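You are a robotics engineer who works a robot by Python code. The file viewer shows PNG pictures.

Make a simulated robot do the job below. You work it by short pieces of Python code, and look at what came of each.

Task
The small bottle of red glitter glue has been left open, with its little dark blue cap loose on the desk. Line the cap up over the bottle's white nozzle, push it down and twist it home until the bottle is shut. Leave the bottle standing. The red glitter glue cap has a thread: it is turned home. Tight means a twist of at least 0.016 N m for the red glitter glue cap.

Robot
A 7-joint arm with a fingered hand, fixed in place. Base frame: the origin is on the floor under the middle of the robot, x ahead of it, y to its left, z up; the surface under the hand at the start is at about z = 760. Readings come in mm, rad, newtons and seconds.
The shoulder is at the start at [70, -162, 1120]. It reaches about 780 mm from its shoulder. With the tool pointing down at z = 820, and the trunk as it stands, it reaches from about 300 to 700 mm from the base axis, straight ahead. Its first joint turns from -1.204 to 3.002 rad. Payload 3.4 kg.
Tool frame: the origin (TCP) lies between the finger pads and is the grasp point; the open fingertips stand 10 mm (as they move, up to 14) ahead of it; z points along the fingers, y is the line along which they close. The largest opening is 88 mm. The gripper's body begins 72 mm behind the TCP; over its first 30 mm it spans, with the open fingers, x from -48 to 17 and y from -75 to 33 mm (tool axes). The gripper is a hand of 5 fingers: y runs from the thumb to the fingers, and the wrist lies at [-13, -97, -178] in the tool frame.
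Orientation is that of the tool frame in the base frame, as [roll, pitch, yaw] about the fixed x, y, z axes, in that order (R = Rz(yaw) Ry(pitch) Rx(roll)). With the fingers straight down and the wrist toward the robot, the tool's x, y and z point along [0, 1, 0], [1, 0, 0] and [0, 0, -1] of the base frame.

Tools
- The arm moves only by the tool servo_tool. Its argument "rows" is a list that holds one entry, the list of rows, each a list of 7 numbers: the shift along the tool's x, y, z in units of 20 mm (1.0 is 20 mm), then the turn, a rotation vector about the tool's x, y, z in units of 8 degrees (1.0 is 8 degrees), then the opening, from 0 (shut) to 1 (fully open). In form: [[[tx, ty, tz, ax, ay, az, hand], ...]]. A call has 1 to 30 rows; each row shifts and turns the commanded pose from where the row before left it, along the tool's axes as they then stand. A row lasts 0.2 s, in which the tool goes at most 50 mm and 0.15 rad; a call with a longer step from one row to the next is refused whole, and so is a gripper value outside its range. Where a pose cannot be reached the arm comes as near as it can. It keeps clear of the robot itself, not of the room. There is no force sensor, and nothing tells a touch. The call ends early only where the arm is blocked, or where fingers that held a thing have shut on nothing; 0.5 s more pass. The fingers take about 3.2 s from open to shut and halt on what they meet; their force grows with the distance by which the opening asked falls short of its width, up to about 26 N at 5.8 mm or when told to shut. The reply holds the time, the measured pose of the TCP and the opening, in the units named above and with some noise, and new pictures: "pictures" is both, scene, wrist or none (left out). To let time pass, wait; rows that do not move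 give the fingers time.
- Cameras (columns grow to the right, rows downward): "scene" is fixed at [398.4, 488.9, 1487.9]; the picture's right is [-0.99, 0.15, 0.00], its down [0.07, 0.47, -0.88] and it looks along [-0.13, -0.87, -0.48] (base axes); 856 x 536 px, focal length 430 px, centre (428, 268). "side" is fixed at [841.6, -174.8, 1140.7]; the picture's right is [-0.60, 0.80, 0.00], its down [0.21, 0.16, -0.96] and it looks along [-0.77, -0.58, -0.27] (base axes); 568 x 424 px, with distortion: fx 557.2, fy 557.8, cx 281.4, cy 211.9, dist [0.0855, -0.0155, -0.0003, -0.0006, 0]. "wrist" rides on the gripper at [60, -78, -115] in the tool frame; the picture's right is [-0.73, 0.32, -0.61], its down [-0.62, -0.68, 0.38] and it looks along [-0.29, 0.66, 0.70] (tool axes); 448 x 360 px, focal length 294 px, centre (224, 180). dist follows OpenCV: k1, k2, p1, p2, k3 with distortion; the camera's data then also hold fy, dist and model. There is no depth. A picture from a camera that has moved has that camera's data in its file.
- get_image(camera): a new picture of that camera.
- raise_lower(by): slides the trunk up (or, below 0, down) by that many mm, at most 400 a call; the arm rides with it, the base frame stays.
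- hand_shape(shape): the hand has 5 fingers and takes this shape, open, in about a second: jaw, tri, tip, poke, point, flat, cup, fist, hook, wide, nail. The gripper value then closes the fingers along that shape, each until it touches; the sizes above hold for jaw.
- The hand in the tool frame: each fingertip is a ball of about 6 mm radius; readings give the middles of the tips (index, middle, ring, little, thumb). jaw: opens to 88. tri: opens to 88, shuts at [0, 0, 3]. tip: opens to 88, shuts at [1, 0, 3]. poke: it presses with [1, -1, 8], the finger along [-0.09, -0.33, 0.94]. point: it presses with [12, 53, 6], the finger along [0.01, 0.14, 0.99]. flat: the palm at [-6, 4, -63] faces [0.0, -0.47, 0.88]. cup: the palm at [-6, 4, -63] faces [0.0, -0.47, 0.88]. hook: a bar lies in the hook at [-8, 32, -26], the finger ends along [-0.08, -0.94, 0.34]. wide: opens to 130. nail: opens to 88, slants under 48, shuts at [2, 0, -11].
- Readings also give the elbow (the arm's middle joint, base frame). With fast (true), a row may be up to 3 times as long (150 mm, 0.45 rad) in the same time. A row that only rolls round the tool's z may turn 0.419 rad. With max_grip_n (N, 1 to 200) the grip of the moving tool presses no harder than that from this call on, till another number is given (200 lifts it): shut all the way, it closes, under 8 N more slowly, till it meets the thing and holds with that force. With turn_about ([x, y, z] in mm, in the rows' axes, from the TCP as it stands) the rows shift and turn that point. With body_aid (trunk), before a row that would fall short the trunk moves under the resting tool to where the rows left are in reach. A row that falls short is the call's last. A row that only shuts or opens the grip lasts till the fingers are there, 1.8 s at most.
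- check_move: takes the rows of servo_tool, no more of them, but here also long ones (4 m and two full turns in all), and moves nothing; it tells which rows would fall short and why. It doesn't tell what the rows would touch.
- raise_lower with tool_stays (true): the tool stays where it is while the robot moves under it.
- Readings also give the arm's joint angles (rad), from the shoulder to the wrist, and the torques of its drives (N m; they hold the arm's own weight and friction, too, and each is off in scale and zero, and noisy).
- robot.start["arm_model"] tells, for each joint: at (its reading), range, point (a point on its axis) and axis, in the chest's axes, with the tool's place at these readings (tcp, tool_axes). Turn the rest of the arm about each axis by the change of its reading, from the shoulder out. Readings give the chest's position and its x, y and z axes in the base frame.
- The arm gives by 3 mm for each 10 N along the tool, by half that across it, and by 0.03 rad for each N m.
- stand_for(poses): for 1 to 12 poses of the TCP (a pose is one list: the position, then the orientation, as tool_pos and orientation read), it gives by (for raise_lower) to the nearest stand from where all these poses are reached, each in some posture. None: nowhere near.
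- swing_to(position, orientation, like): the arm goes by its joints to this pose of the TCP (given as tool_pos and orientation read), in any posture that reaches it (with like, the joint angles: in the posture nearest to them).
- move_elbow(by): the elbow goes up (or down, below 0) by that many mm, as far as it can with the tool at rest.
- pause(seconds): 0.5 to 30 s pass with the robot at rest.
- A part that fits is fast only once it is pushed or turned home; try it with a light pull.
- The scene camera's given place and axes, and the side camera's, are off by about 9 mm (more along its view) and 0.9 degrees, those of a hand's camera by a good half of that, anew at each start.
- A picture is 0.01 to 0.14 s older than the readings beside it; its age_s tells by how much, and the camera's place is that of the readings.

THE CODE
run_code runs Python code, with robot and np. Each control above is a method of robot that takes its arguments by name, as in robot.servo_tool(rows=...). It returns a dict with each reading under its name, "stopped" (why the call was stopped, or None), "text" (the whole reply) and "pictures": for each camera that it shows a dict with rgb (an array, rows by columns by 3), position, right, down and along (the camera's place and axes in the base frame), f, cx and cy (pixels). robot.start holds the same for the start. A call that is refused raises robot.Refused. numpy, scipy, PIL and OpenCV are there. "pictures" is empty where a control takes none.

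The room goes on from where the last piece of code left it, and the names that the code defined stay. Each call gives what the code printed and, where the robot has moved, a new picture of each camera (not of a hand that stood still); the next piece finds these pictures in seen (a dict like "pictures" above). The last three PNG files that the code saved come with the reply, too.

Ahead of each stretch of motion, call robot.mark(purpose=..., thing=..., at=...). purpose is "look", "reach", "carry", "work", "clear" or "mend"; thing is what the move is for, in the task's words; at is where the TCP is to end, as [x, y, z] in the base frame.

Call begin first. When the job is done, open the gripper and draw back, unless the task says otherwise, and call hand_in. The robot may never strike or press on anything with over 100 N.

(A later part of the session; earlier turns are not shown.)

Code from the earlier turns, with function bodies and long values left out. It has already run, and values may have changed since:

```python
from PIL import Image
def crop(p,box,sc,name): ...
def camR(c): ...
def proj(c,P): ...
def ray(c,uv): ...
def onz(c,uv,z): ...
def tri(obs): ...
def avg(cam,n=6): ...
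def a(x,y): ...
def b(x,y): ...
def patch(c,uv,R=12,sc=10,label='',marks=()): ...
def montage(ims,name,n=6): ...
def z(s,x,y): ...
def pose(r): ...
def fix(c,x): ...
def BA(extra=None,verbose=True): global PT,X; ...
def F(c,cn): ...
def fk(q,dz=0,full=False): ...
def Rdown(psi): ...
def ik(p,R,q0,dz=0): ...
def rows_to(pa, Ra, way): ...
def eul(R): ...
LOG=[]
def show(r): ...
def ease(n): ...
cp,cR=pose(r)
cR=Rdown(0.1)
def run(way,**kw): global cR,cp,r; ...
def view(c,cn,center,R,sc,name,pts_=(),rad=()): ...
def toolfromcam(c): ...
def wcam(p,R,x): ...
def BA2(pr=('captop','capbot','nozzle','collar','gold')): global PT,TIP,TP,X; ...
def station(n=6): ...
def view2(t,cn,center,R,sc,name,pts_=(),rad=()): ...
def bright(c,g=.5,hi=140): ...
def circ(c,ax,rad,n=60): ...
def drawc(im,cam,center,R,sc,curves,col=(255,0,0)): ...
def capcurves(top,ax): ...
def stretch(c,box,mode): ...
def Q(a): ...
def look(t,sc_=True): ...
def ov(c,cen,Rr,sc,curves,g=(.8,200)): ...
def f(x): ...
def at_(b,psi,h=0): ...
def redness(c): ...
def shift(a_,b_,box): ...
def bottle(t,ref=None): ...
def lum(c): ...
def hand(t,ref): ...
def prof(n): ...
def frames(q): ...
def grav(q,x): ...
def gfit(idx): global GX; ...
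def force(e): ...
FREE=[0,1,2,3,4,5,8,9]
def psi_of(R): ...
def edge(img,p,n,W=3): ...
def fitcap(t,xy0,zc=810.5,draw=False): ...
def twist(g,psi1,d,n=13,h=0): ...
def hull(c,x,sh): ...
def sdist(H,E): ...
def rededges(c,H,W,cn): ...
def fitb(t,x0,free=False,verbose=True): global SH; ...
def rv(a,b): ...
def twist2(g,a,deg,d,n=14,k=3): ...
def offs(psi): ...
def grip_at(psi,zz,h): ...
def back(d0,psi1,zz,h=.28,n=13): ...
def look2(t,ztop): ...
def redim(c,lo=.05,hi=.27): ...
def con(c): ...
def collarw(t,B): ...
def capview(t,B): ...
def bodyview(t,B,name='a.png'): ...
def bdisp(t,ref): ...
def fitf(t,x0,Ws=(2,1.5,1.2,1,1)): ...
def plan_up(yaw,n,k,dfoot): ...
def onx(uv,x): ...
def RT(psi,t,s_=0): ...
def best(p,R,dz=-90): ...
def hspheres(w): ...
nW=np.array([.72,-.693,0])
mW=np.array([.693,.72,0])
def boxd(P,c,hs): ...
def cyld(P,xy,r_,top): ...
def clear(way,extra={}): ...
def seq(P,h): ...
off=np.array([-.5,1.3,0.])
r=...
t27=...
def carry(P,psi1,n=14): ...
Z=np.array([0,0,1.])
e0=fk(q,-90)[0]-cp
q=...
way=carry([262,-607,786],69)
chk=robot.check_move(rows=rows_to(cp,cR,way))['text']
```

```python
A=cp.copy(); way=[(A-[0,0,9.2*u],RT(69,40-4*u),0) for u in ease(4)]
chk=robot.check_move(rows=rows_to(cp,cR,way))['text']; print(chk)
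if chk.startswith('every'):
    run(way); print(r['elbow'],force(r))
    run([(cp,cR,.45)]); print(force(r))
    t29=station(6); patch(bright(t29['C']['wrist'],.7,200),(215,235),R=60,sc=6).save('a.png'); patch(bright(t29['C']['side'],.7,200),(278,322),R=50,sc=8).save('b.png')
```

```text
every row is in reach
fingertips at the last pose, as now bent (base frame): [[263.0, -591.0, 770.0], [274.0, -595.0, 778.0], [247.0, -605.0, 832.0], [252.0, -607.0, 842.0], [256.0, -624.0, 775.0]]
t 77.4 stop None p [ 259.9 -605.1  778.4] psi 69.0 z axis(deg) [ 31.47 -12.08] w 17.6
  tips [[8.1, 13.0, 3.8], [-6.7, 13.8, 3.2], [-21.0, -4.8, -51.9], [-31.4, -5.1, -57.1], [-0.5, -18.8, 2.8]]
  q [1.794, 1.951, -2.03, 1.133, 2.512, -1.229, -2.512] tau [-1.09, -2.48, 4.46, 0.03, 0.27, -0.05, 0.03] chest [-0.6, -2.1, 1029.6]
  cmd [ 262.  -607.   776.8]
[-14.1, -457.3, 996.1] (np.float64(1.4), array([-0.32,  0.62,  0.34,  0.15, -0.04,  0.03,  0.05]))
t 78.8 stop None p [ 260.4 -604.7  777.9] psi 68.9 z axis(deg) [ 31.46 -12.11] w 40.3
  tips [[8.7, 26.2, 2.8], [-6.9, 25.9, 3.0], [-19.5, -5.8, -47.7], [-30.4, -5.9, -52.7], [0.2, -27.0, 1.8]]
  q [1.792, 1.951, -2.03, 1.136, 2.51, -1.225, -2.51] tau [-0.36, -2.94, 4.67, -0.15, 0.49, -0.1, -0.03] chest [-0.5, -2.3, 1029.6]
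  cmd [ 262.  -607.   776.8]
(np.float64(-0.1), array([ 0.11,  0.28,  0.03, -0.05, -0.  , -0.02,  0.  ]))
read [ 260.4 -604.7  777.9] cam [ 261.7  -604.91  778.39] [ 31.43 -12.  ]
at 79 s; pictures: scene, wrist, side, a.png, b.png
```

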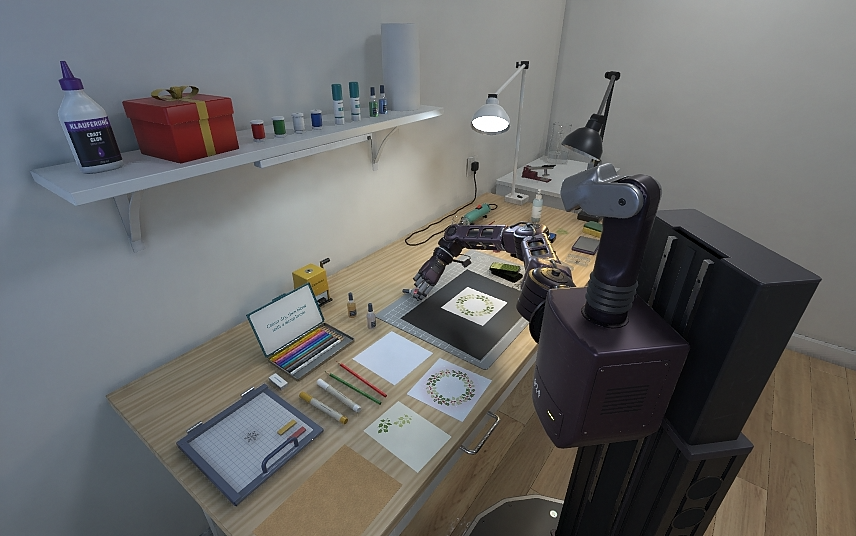

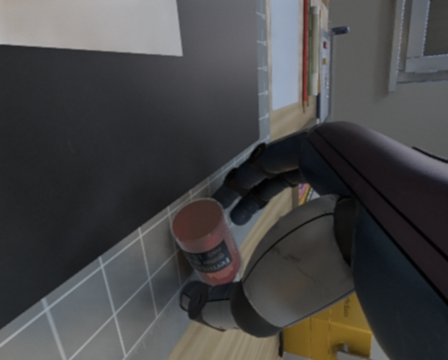

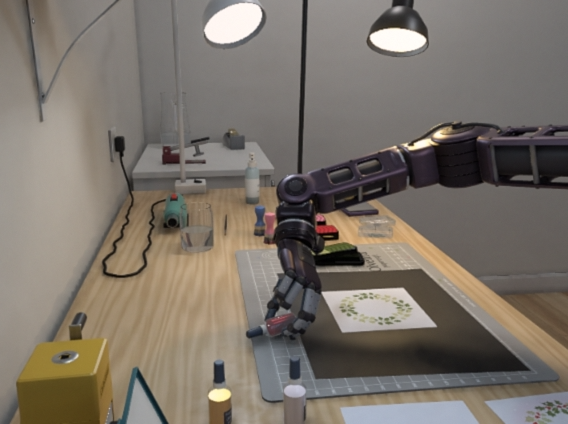

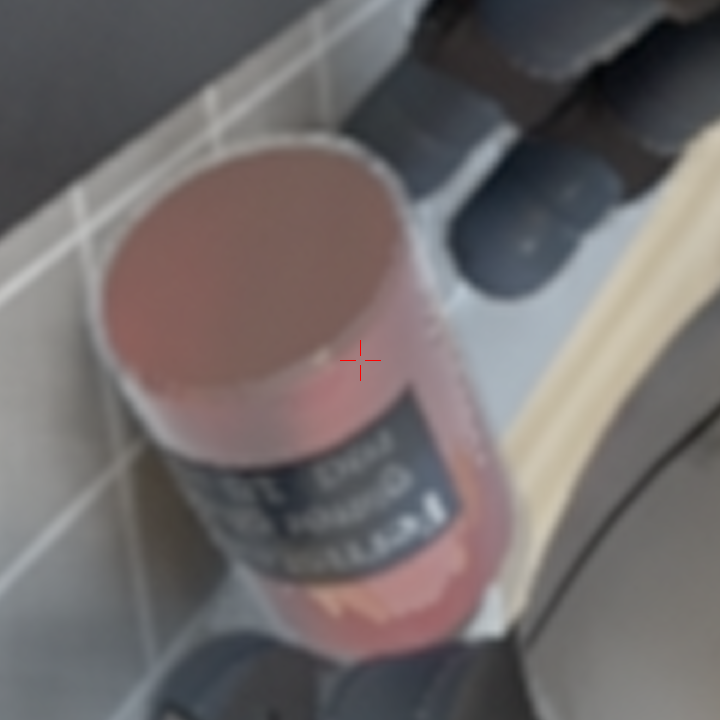

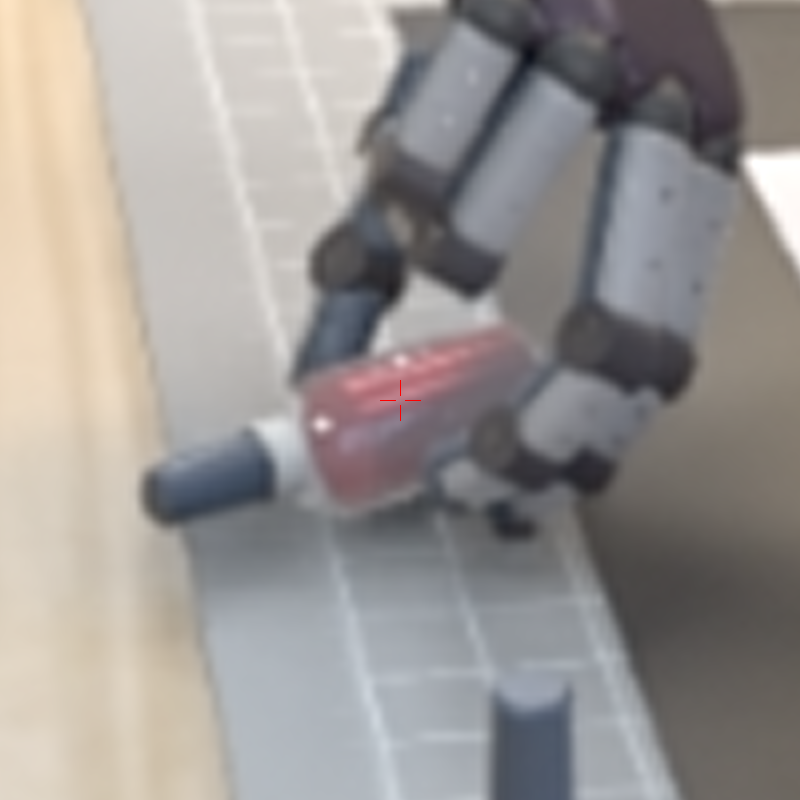

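```python
FT1=onz(t29['C']['wrist'],(197.2,219.7),774.6); CT1=onz(t29['C']['side'],(247.5,334.1),774.6); d=CT1-FT1; h1=np.degrees(np.arctan2(d[1],d[0])); print(FT1,CT1,np.linalg.norm(d),h1)
u1=d/np.linalg.norm(d); P2=FT1+30*u1+[0,0,2.5]
def swing(t2,tm,n=29):
    A=cp.copy(); T_=P2+[0,0,36]-off; v=np.r_[0,.2,.6,np.ones(n-5),.6,.25]; U=np.cumsum(v)/v.sum(); way=[]
    for i,u in enumerate(U):
        zz=[10,26,38][i] if i<3 else 45+15*np.sin(np.pi*u); p=A+(T_-A)*u; p[2]=A[2]+zz+(T_[2]-A[2]-45)*u**6
        way.append((p,RT(69+(h1-90-69)*u,36+(t2-36)*u-tm*np.sin(np.pi*u)),.5))
    return way
for t2 in(28,34):
    for tm in(0,15):
        way=swing(t2,tm); rest=[(P2,RT(h1-90,t2),.5),(P2+35*Z,RT(h1-90,t2-10),.5),(np.array([390,-640,800.]),RT(-100,t2-90),.5)]
        print(t2,tm,robot.check_move(rows=rows_to(cp,cR,way))['text'].split('\n')[0][:150],'|',robot.check_move(rows=rows_to(cp,cR,way[::2]+rest))['text'].split('\n')[0][:150],clear(way+rest),np.linalg.norm(np.array(rows_to(cp,cR,way))[0,:,3:6],axis=1).max()*8)
q=np.array(r['joint angles']); e0=fk(q,-90)[0]-cp
for i,(p,R,h) in enumerate(swing(34,15)):
    q,e=ik(p+e0,R,q,-90)
    if i%3==1: print(round(e,1),q,fk(q,-90,True)[2][3])
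```

```text
[ 239.43 -599.73  774.6 ] [ 309.32 -624.68  774.6 ] 74.19999041903529 -19.64541736797278
28 0 every row is in reach | every row is in reach {'gold': 38, 'silver': 55, 'sharp': 110, 'crank': 127, 'lid': 117, 'wall': 170, 'desk': 10, 'ink': 99} 6.97170499161655
28 15 every row is in reach | every row is in reach {'gold': 38, 'silver': 62, 'sharp': 110, 'crank': 127, 'lid': 119, 'wall': 170, 'desk': 10, 'ink': 99} 7.2812315977753626
34 0 every row is in reach | every row is in reach {'gold': 31, 'silver': 44, 'sharp': 102, 'crank': 122, 'lid': 111, 'wall': 170, 'desk': 15, 'ink': 99} 6.965169535694794
34 15 every row is in reach | every row is in reach {'gold': 31, 'silver': 55, 'sharp': 102, 'crank': 122, 'lid': 111, 'wall': 170, 'desk': 15, 'ink': 99} 7.216522242749164
0.0 [ 1.74  1.97 -1.9   1.18  2.46 -1.25 -2.41] [ -23.6  -456.6  1005.45]
0.0 [ 1.57  2.06 -1.72  1.42  2.34 -1.   -1.97] [ -50.96 -447.54 1025.58]
0.0 [ 1.36  2.11 -1.62  1.6   2.21 -0.7  -1.47] [ -60.64 -442.   1057.41]
0.0 [ 0.97  2.14 -1.46  1.74  2.01 -0.4  -0.84] [ -44.76 -438.03 1113.04]
0.0 [ 0.08  2.28 -1.18  1.85  2.21  0.12 -0.35] [  65.96 -413.02 1212.36]
0.0 [-0.39  2.46 -1.05  1.91  2.68  0.3  -0.19] [ 167.75 -376.71 1231.51]
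14.2 [-0.66  2.57 -1.01  1.85  2.86  0.19  0.13] [ 232.92 -350.29 1215.01]
0.0 [-0.64  2.5  -0.75  1.74  1.57 -0.53  1.66] [ 226.25 -363.29 1206.88]
0.0 [-0.77  2.4  -0.56  1.47  1.95 -0.93  1.49] [ 238.34 -381.97 1169.45]
0.0 [-0.92  2.34 -0.44  1.22  2.13 -1.17  1.44] [ 248.99 -392.56 1134.59]
at 79 s; pictures: scene, wrist, side
```

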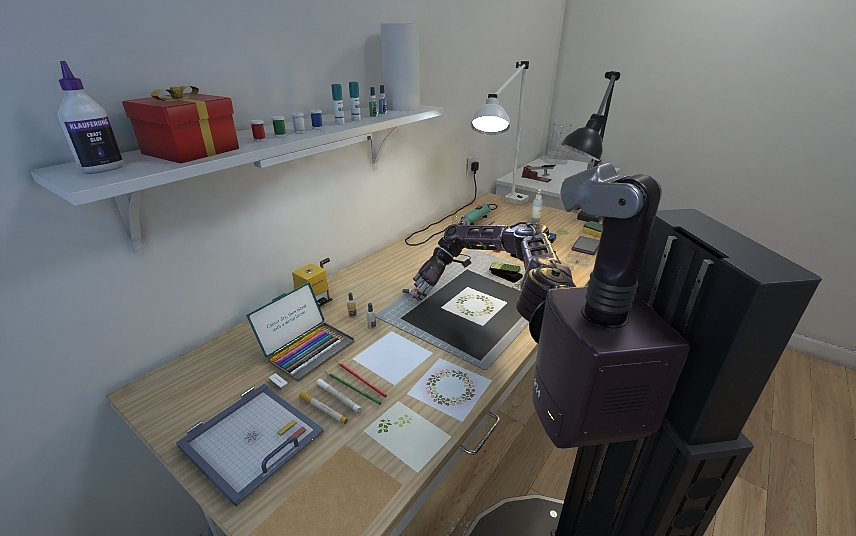

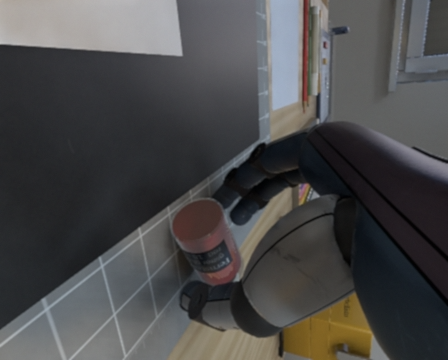

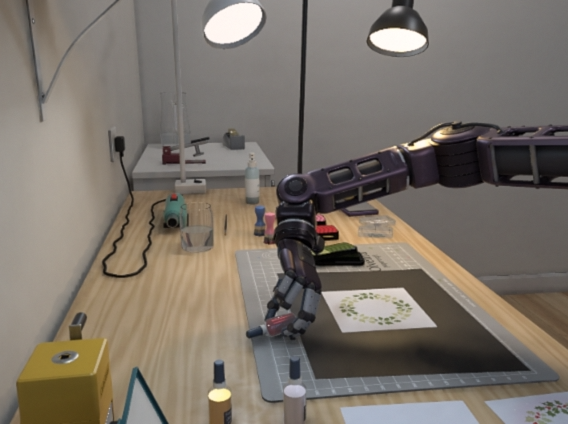

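```python
robot.mark(purpose='mend',thing='tipped red glitter glue bottle: take it with its cap toward the index finger',at=[float(v) for v in np.round(P2)])
run(swing(34,15)); print(r['elbow'],force(r))
t30=station(6); patch(bright(t30['C']['wrist'],.7,200),(160,210),R=75,sc=6).save('a.png'); patch(bright(t30['C']['side'],.7,200),(278,315),R=50,sc=8).save('b.png')
print(proj(t30['C']['wrist'],[FT1,FT1+76*u1]),proj(t30['C']['side'],[FT1,FT1+76*u1]))
```

```text
t 85.7 stop None p [ 267.7 -609.5  814.2] psi -109.6 z axis(deg) [-30.28  10.57] w 43.2
  tips [[8.1, 27.8, 3.2], [-6.4, 27.7, 3.0], [-21.1, -6.5, -47.5], [-31.5, -6.3, -52.6], [0.1, -28.3, 1.4]]
  q [-0.808, 2.117, -0.154, 1.223, 1.745, -1.426, 1.543] tau [7.73, 8.89, 1.92, -2.68, -0.42, -0.47, -0.08] chest [0.6, -2.9, 1029.5]
  cmd [ 268.19 -611.12  813.1 ]
[200.2, -428.2, 1118.8] (np.float64(0.3), array([-0.21, -0.16,  0.23,  0.03,  0.  , -0.08, -0.05]))
read [ 267.7 -609.5  814.2] cam [ 269.36 -610.16  814.47] [-30.43  10.69]
[[174.74 265.67]
 [113.3  174.7 ]] [[291.53 320.37]
 [246.37 334.45]]
at 86 s; pictures: scene, wrist, side, a.png, b.png
```

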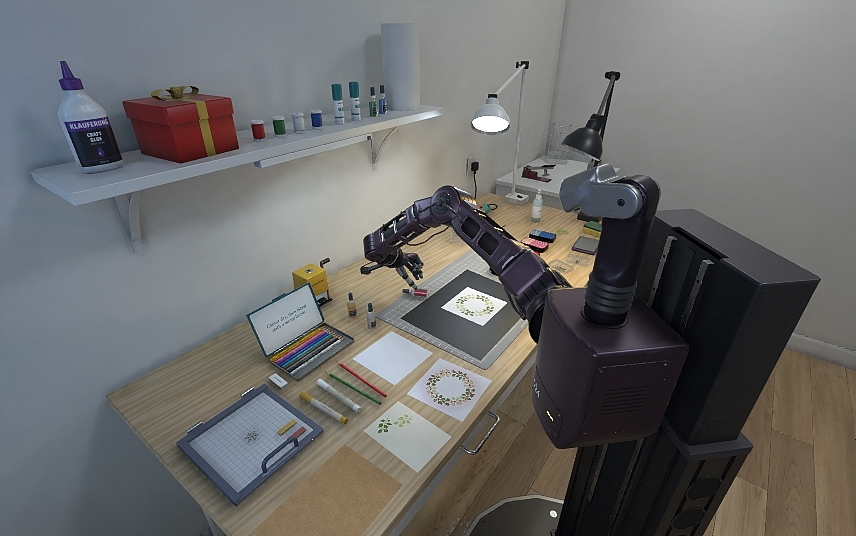

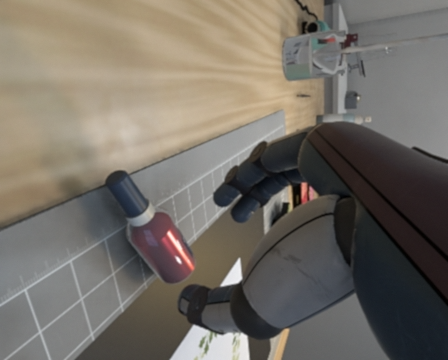

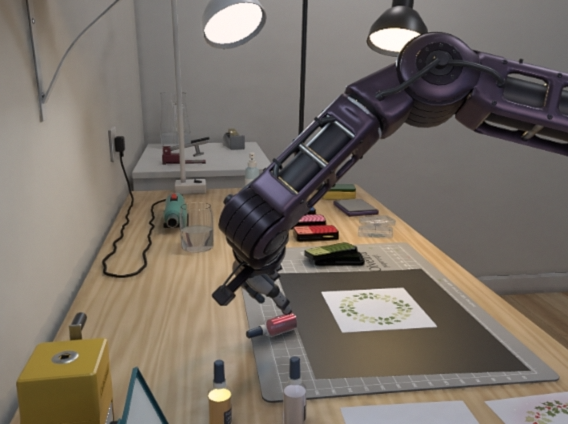

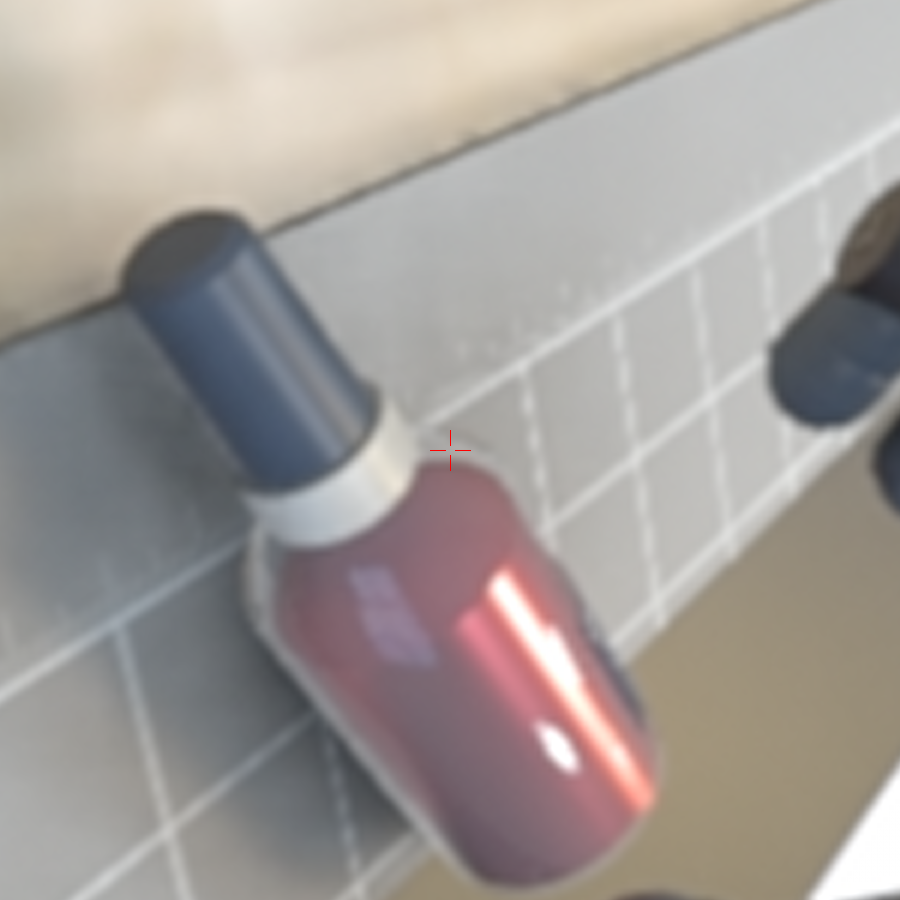

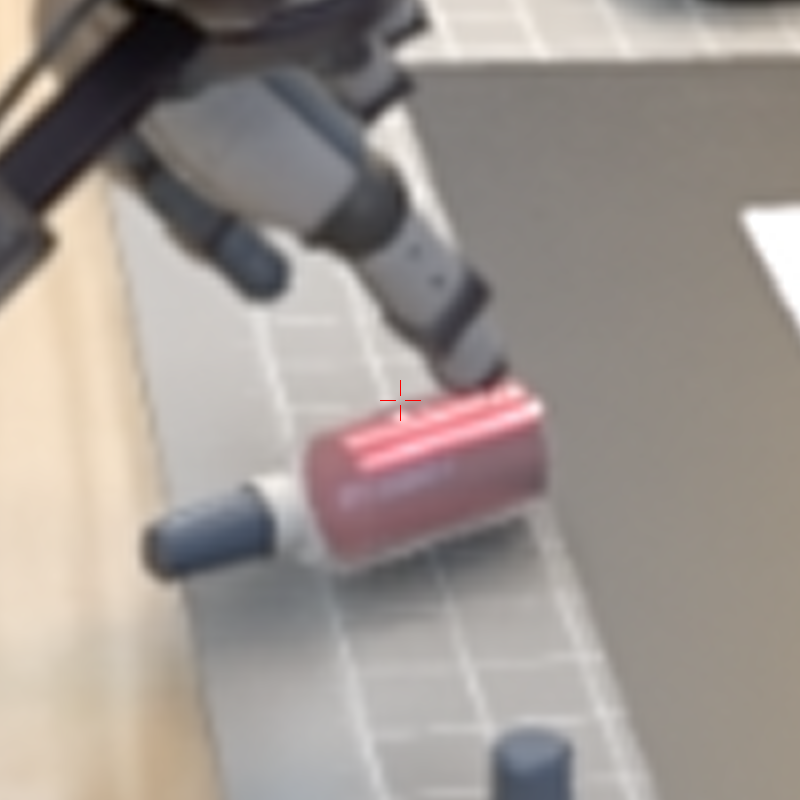

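```python
FREE.append(len(LOG)-1); gfit(FREE)
p,R=t30['T']; d=np.r_[P2[:2],777.6]-p; A=cp.copy(); way=[(A+d*u,cR,.5-.06*u) for u in ease(6)]
chk=robot.check_move(rows=rows_to(cp,cR,way))['text']; print(chk,clear(way))
if chk.startswith('every'):
    run(way); print(r['elbow'],force(r))
    run([(cp,cR,0),(cp,cR,0)],max_grip_n=5); print('Fz',force(r))
    t31=station(6); patch(bright(t31['C']['wrist'],.7,200),(195,205),R=75,sc=6).save('a.png'); patch(bright(t31['C']['side'],.7,200),(278,322),R=50,sc=8).save('b.png')
```

```text
every row is in reach
fingertips at the last pose, as now bent (base frame): [[262.0, -638.0, 770.0], [251.0, -634.0, 779.0], [278.0, -607.0, 828.0], [273.0, -604.0, 838.0], [275.0, -583.0, 775.0]] {'gold': 32, 'silver': 64, 'sharp': 102, 'crank': 122, 'lid': 111, 'wall': 206, 'desk': 15, 'ink': 224}
t 87.3 stop None p [ 267.3 -609.8  776.4] psi -109.9 z axis(deg) [-30.35  10.8 ] w 39.3
  tips [[6.9, 24.5, 3.1], [-7.7, 25.8, 2.9], [-21.1, -6.5, -47.5], [-29.9, -6.9, -51.8], [0.3, -26.3, 1.6]]
  q [-0.986, 2.178, -0.192, 1.185, 1.885, -1.272, 1.552] tau [8.72, 6.38, 0.68, -2.39, -0.34, -0.4, -0.01] chest [-0.0, -2.8, 1030.6]
  cmd [ 267.35 -611.1   776.37]
[229.7, -417.2, 1102.1] (np.float64(1.2), array([ 0.41, -0.46, -0.3 ,  0.23, -0.02, -0.06,  0.03]))
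t 89.1 stop None p [ 266.6 -610.   778.5] psi -109.8 z axis(deg) [-30.4   10.66] w 17.5
  tips [[8.8, 14.0, 3.7], [-6.6, 14.5, 4.8], [-20.3, -5.9, -50.9], [-30.2, -5.2, -56.1], [0.2, -17.3, 3.1]]
  q [-0.986, 2.178, -0.194, 1.183, 1.885, -1.274, 1.552] tau [7.88, 7.48, 1.78, -2.58, 0.05, 0.01, -0.09] chest [-0.4, -2.6, 1030.6]
  cmd [ 267.35 -611.1   776.37]
Fz (np.float64(3.2), array([-0.04,  1.12,  0.7 , -0.29,  0.2 ,  0.15, -0.07]))
read [ 266.6 -610.   778.5] cam [ 266.35 -609.96  777.02] [-30.47  10.62]
at 89 s; pictures: scene, wrist, side, a.png, b.png
```

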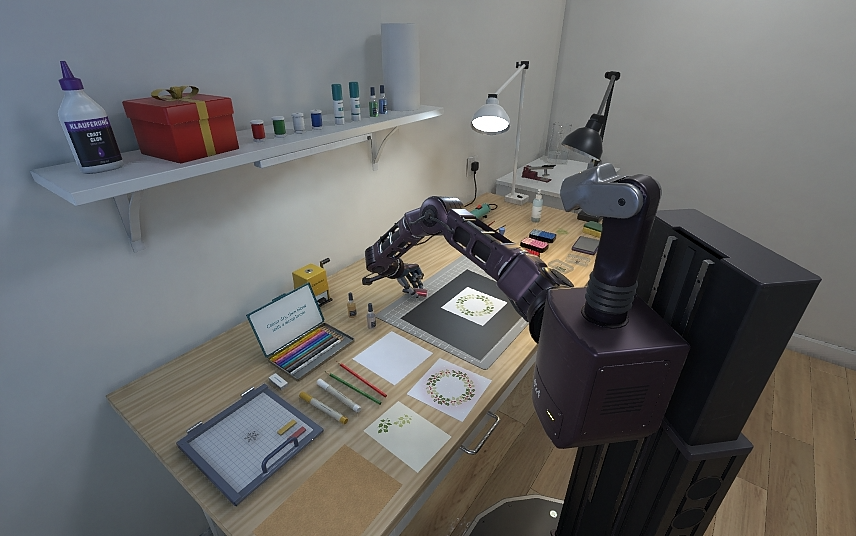

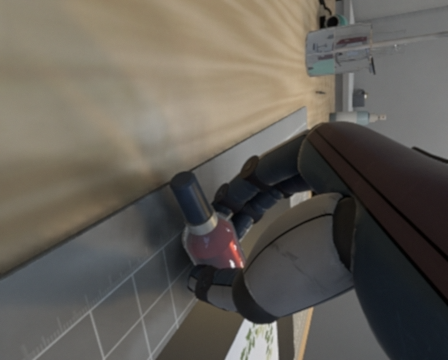

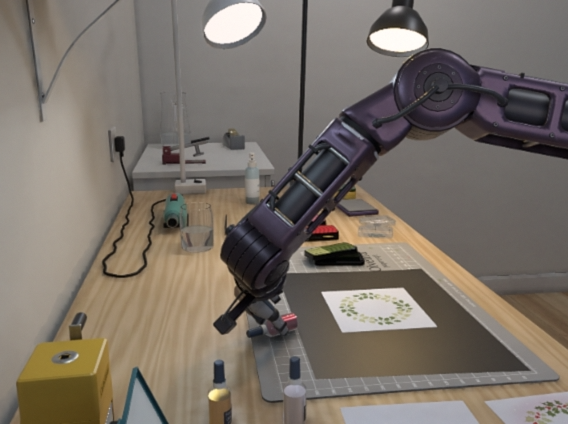

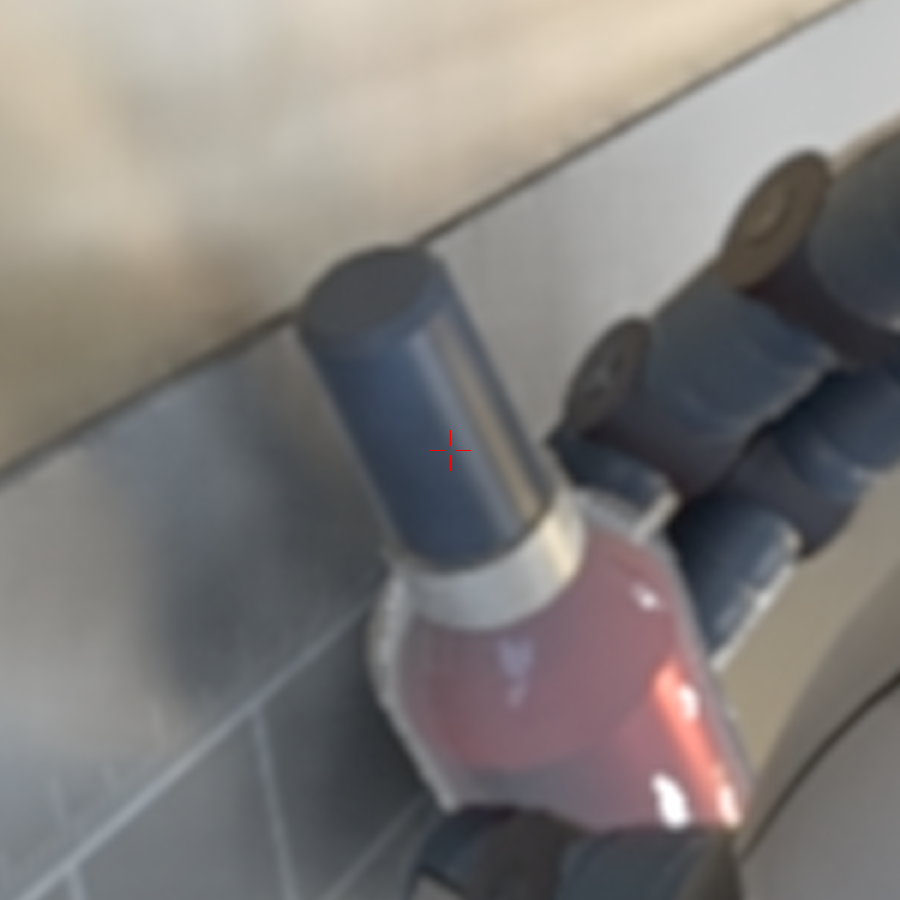

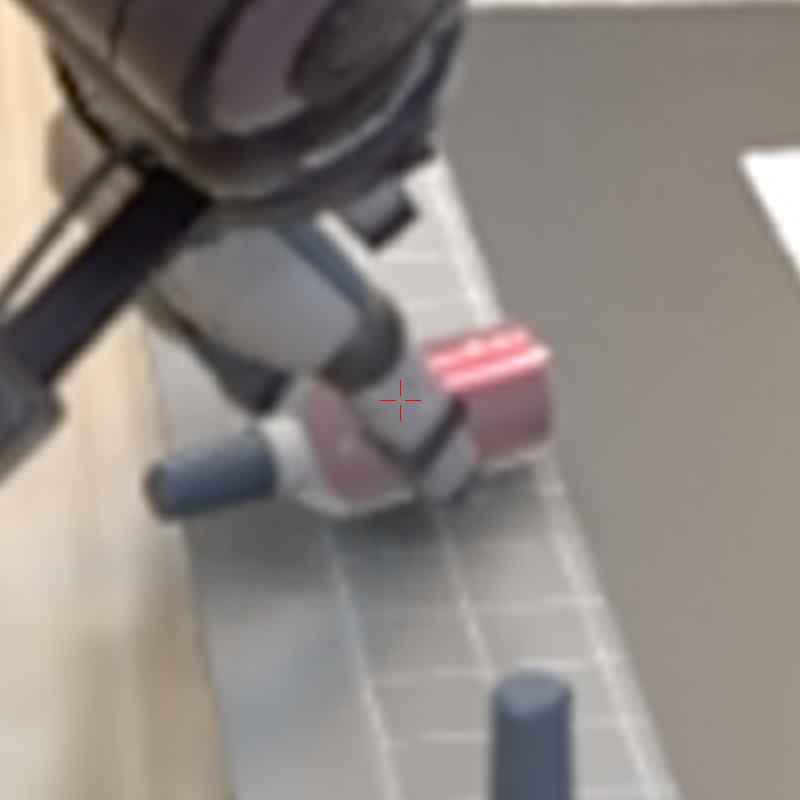

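```python
BX=np.array([406.,-620.])
def minelbow(p,R,dz=-90):
    W=p+R@[-13,-97,-178]; S=np.array([70,-162,1120.+dz]); D=np.linalg.norm(W-S); a_=(310**2-263**2+D*D)/(2*D); rr=np.sqrt(max(0,310**2-a_*a_)); e=(W-S)/D
    return round((S+a_*e)[2]-rr*np.hypot(*e[:2]))
def upright(psi1,n=20):
    A=cp.copy(); T_=np.r_[BX,806]; B_=A+[0,-15,70]; C_=T_+[-10,-25,50]; v=np.r_[0,0,.3,.7,np.ones(n-7),.7,.35,.1]; U=np.cumsum(v)/v.sum()
    return [((1-u)**3*A+3*u*(1-u)**2*B_+3*u*u*(1-u)*C_+u**3*T_,RT(h1-90+(psi1-h1+90)*w,34-90*w),0) for u,w in zip(prof(n),U)]
for psi1 in(-45,-70):
    way=upright(psi1); print(psi1,robot.check_move(rows=rows_to(cp,cR,way))['text'],clear(way),np.linalg.norm(np.array(rows_to(cp,cR,way))[0,:,3:6],axis=1).max()*8,[minelbow(p,R) for p,R,_ in way])
    q=np.array(r['joint angles']); e0=fk(q,-90)[0]-cp
    for i,(p,R,h) in enumerate(way):
        q,e=ik(p+e0,R,q,-90)
        if i%3==1: print(round(e,1),q,fk(q,-90,True)[2][3])
```

```text
-45 every row is in reach
fingertips at the last pose, as now bent (base frame): [[421.0, -623.0, 811.0], [416.0, -630.0, 799.0], [364.0, -652.0, 819.0], [357.0, -659.0, 813.0], [395.0, -604.0, 805.0]] {'gold': 33, 'silver': 66, 'sharp': 96, 'crank': 93, 'lid': 113, 'wall': 150, 'desk': 21, 'ink': 189} 7.3131277972772 [849, 855, 857, 853, 847, 842, 839, 836, 835, 833, 833, 833, 834, 836, 840, 846, 855, 862, 865, 864]
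0.0 [-0.93  2.18 -0.22  1.18  1.88 -1.3   1.51] [ 224.13 -418.79 1110.1 ]
0.0 [-0.62  2.19 -0.41  1.41  1.72 -1.09  1.63] [ 190.07 -419.17 1154.98]
0.0 [-0.3   2.2  -0.64  1.61  1.48 -0.74  1.77] [ 141.55 -421.28 1184.51]
0.0 [-0.06  2.13 -0.83  1.63  1.28 -0.37  1.81] [  97.05 -434.24 1176.23]
0.0 [ 0.56  1.9  -1.16  1.47  1.88 -0.24  0.88] [  39.19 -462.25 1101.34]
0.0 [ 1.56  1.74 -1.97  1.12  2.86 -0.54 -0.27] [  44.56 -470.81 1019.53]
7.4 [ 2.26  1.76 -2.57  1.    2.86 -0.68 -0.34] [  52.72 -468.26  985.38]
-70 every row is in reach
fingertips at the last pose, as now bent (base frame): [[418.0, -629.0, 811.0], [410.0, -633.0, 798.0], [353.0, -631.0, 819.0], [344.0, -634.0, 813.0], [402.0, -601.0, 805.0]] {'gold': 33, 'silver': 66, 'sharp': 98, 'crank': 106, 'lid': 113, 'wall': 165, 'desk': 21, 'ink': 210} 6.490953242648922 [849, 855, 858, 856, 851, 848, 844, 841, 838, 835, 831, 826, 822, 817, 813, 809, 805, 802, 799, 797]
0.0 [-0.93  2.18 -0.22  1.18  1.88 -1.3   1.51] [ 224.13 -418.79 1110.1 ]
0.0 [-0.64  2.19 -0.38  1.37  1.76 -1.13  1.64] [ 193.19 -419.74 1150.66]
0.0 [-0.36  2.2  -0.58  1.56  1.56 -0.83  1.83] [ 152.51 -420.34 1180.54]
0.0 [-0.15  2.15 -0.73  1.65  1.25 -0.55  2.07] [ 113.11 -430.48 1179.29]
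0.0 [ 0.22  1.99 -0.95  1.64  0.83 -0.35  2.31] [  63.63 -453.62 1135.46]
0.0 [ 0.99  1.83 -1.55  1.52  0.38 -0.11  2.54] [  26.17 -467.54 1059.74]
0.0 [ 1.64  1.82 -2.1   1.45  0.26 -0.01  2.54] [  17.51 -467.06 1012.34]
at 89 s; pictures: scene, wrist, side
```

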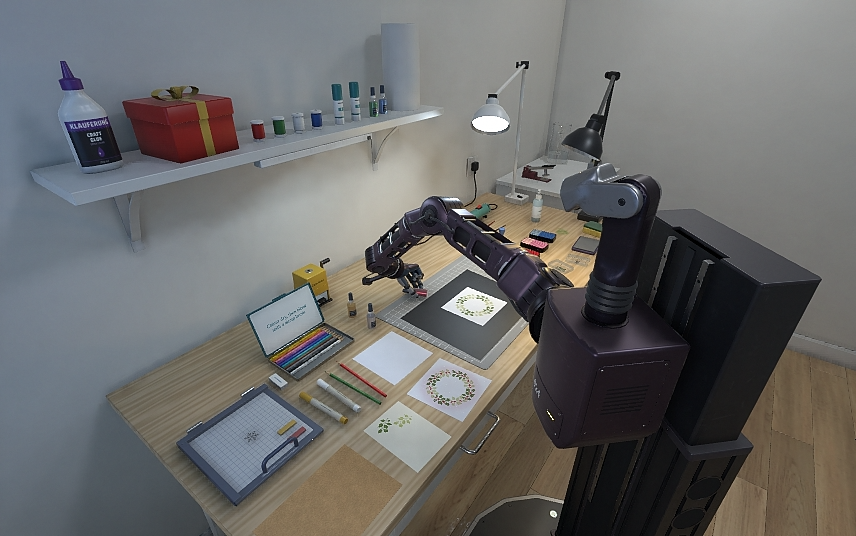

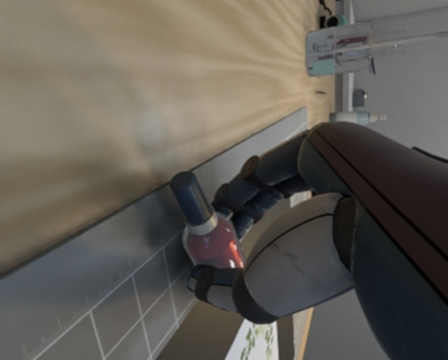

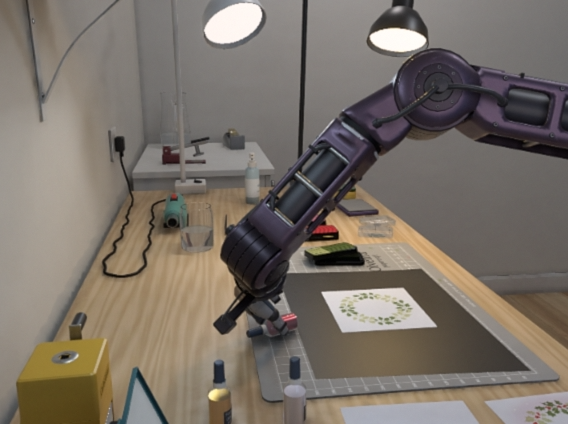

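```python
robot.mark(purpose='mend',thing='red glitter glue bottle: stand it upright on the desk',at=[406,-620,791])
run(upright(-45)); print(r['elbow'],force(r))
t32=station(6); print(proj(t32['C']['side'],np.r_[BX,806]))
montage([patch(bright(t['C']['wrist'],.7,200),(195,205),R=75,sc=5) for t in(t31,t32)],'a.png',2); patch(bright(t32['C']['side'],.7,200),(200,340),R=45,sc=10).save('b.png')
try:
    B32=fitf(t32,[*BX,0,0,776]); bodyview(t32,B32,'c.png')
except Exception as e: print(e)
```

```text
t 94.2 stop None p [ 406.2 -618.5  806.2] psi -45.3 z axis(deg) [33.65 33.37] w 16.2
  tips [[8.8, 14.0, 3.7], [-6.6, 14.5, 4.8], [-20.2, -4.9, -52.3], [-30.0, -4.3, -56.0], [0.9, -18.3, 3.5]]
  q [-0.646, 1.712, -0.374, 0.932, 0.798, 0.829, 2.258] tau [4.9, 13.08, 2.53, -2.58, 0.48, 0.27, -0.08] chest [-0.0, -3.1, 1030.0]
  cmd [ 406. -620.  806.]
[111.3, -468.6, 1042.7] (np.float64(-0.4), array([ 0.36,  0.44, -0.39,  0.21,  0.04, -0.05, -0.04]))
read [ 406.2 -618.5  806.2] cam [ 406.71 -618.58  805.52] [33.71 33.33]
[[199.27 342.54]]
foot [ 407.41 -614.74  776.  ] lowest 775.6 lean deg [-2.27 -0.85] | grip pt in tool [ 33.67  -2.97 -22.36] axis in tool [-0.8   0.02  0.59] | hand [ 406.47 -618.17  804.52] hand-cmd [ 0.47  1.83 -1.48] cost 133
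at 94 s; pictures: scene, wrist, side, a.png, b.png, c.png
```

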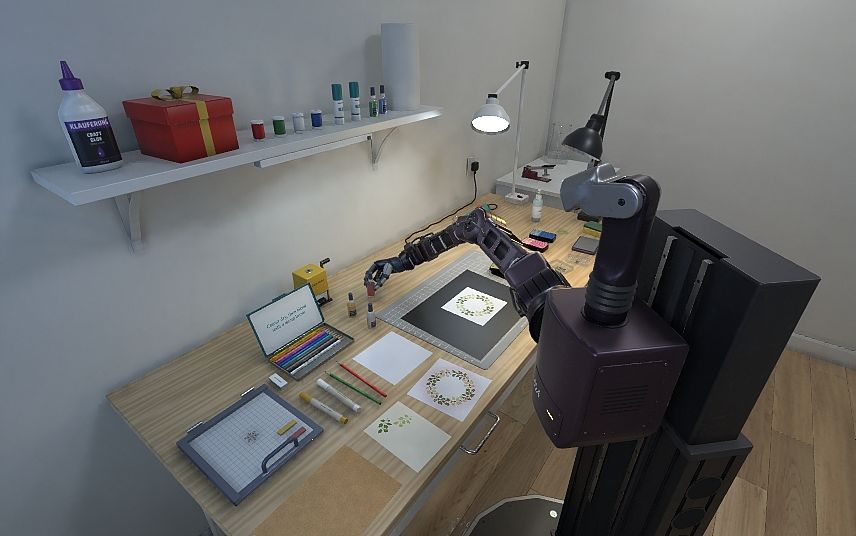

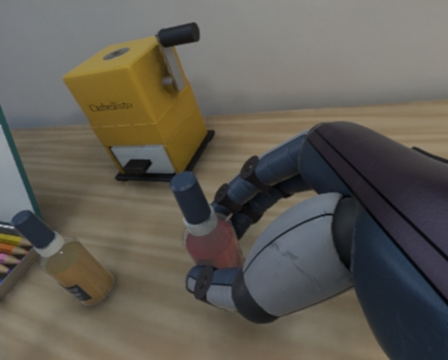

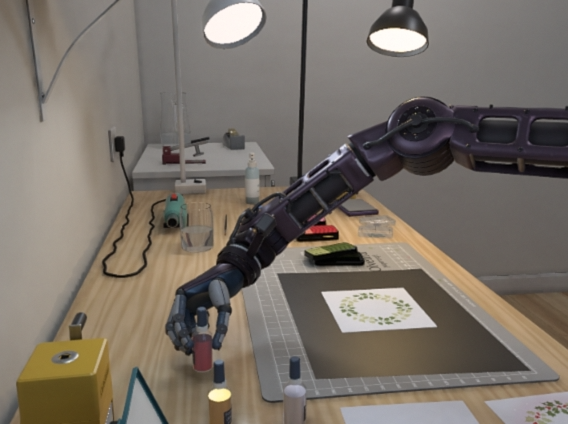

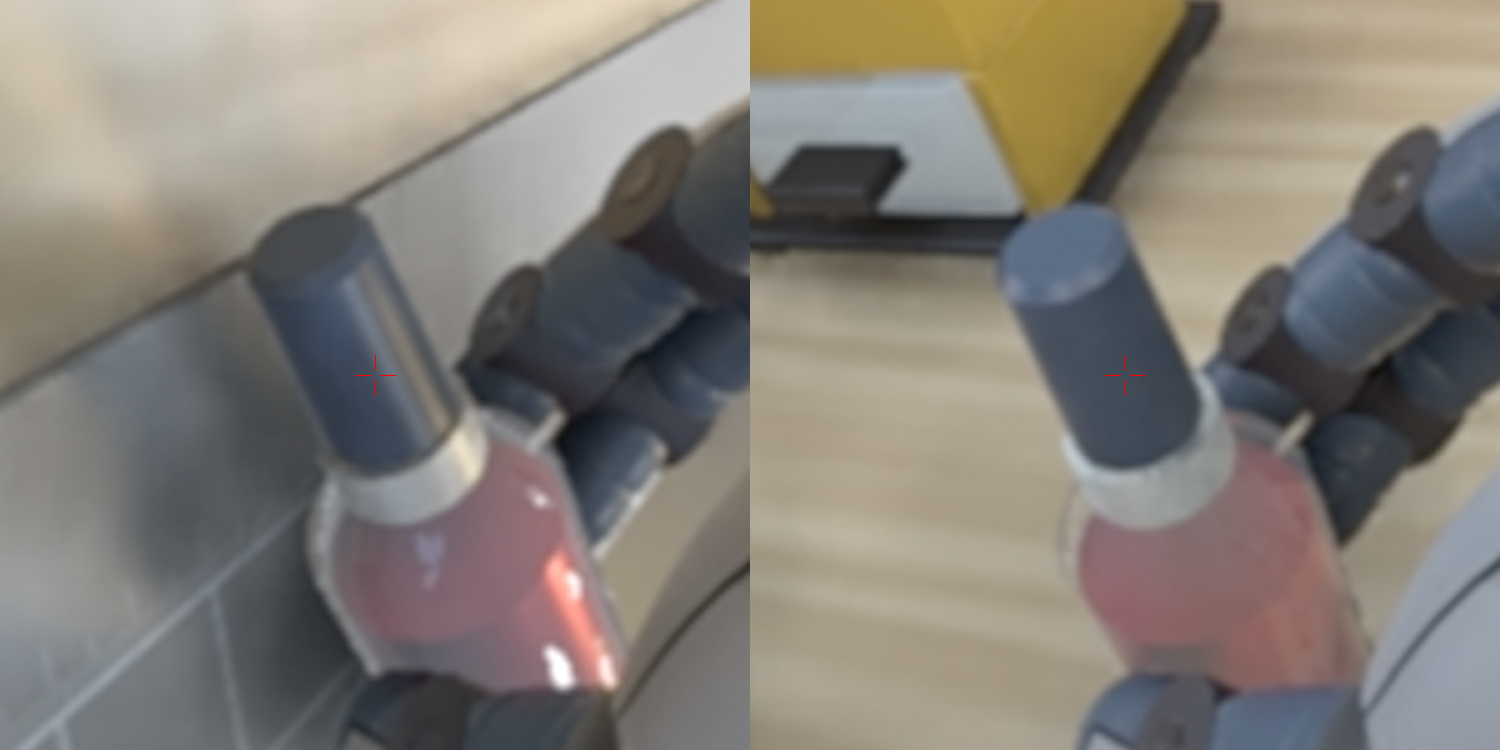

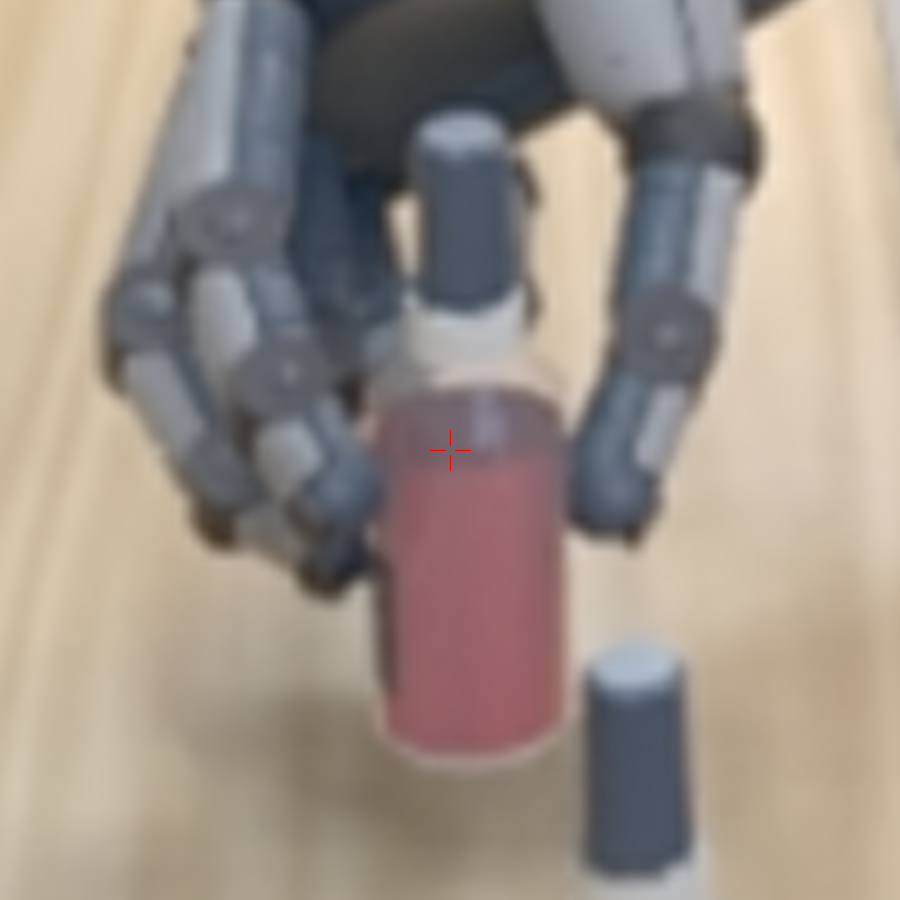

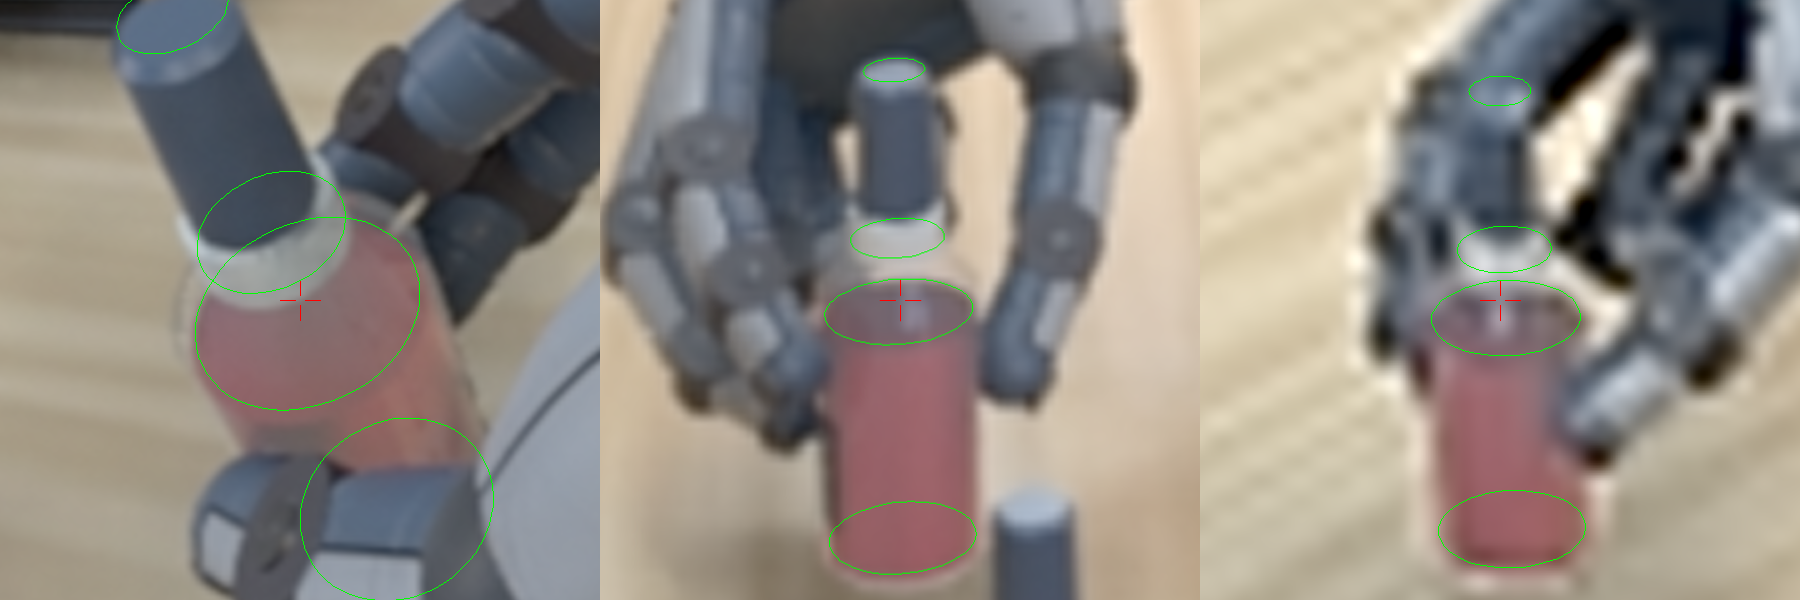

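```python
import inspect
t33=station(6); B33=fitf(t33,B32['x']); bodyview(t33,B33,'a.png')
Image.fromarray(t33['C']['side']['rgb']).resize((1136,848)).save('b.png')
Image.fromarray(t33['C']['wrist']['rgb']).resize((896,720)).save('c.png')
print(force(r))
```

```text
read [ 406.2 -618.5  806.2] cam [ 406.71 -618.58  805.52] [33.71 33.33]
foot [ 407.44 -614.64  775.98] lowest 775.5 lean deg [-2.36 -1.09] | grip pt in tool [ 33.6   -2.97 -22.55] axis in tool [-0.8   0.02  0.6 ] | hand [ 406.54 -618.22  804.44] hand-cmd [ 0.54  1.78 -1.56] cost 132
(np.float64(-0.4), array([ 0.36,  0.44, -0.39,  0.21,  0.04, -0.05, -0.04]))
at 94 s; pictures: a.png, b.png, c.png
```

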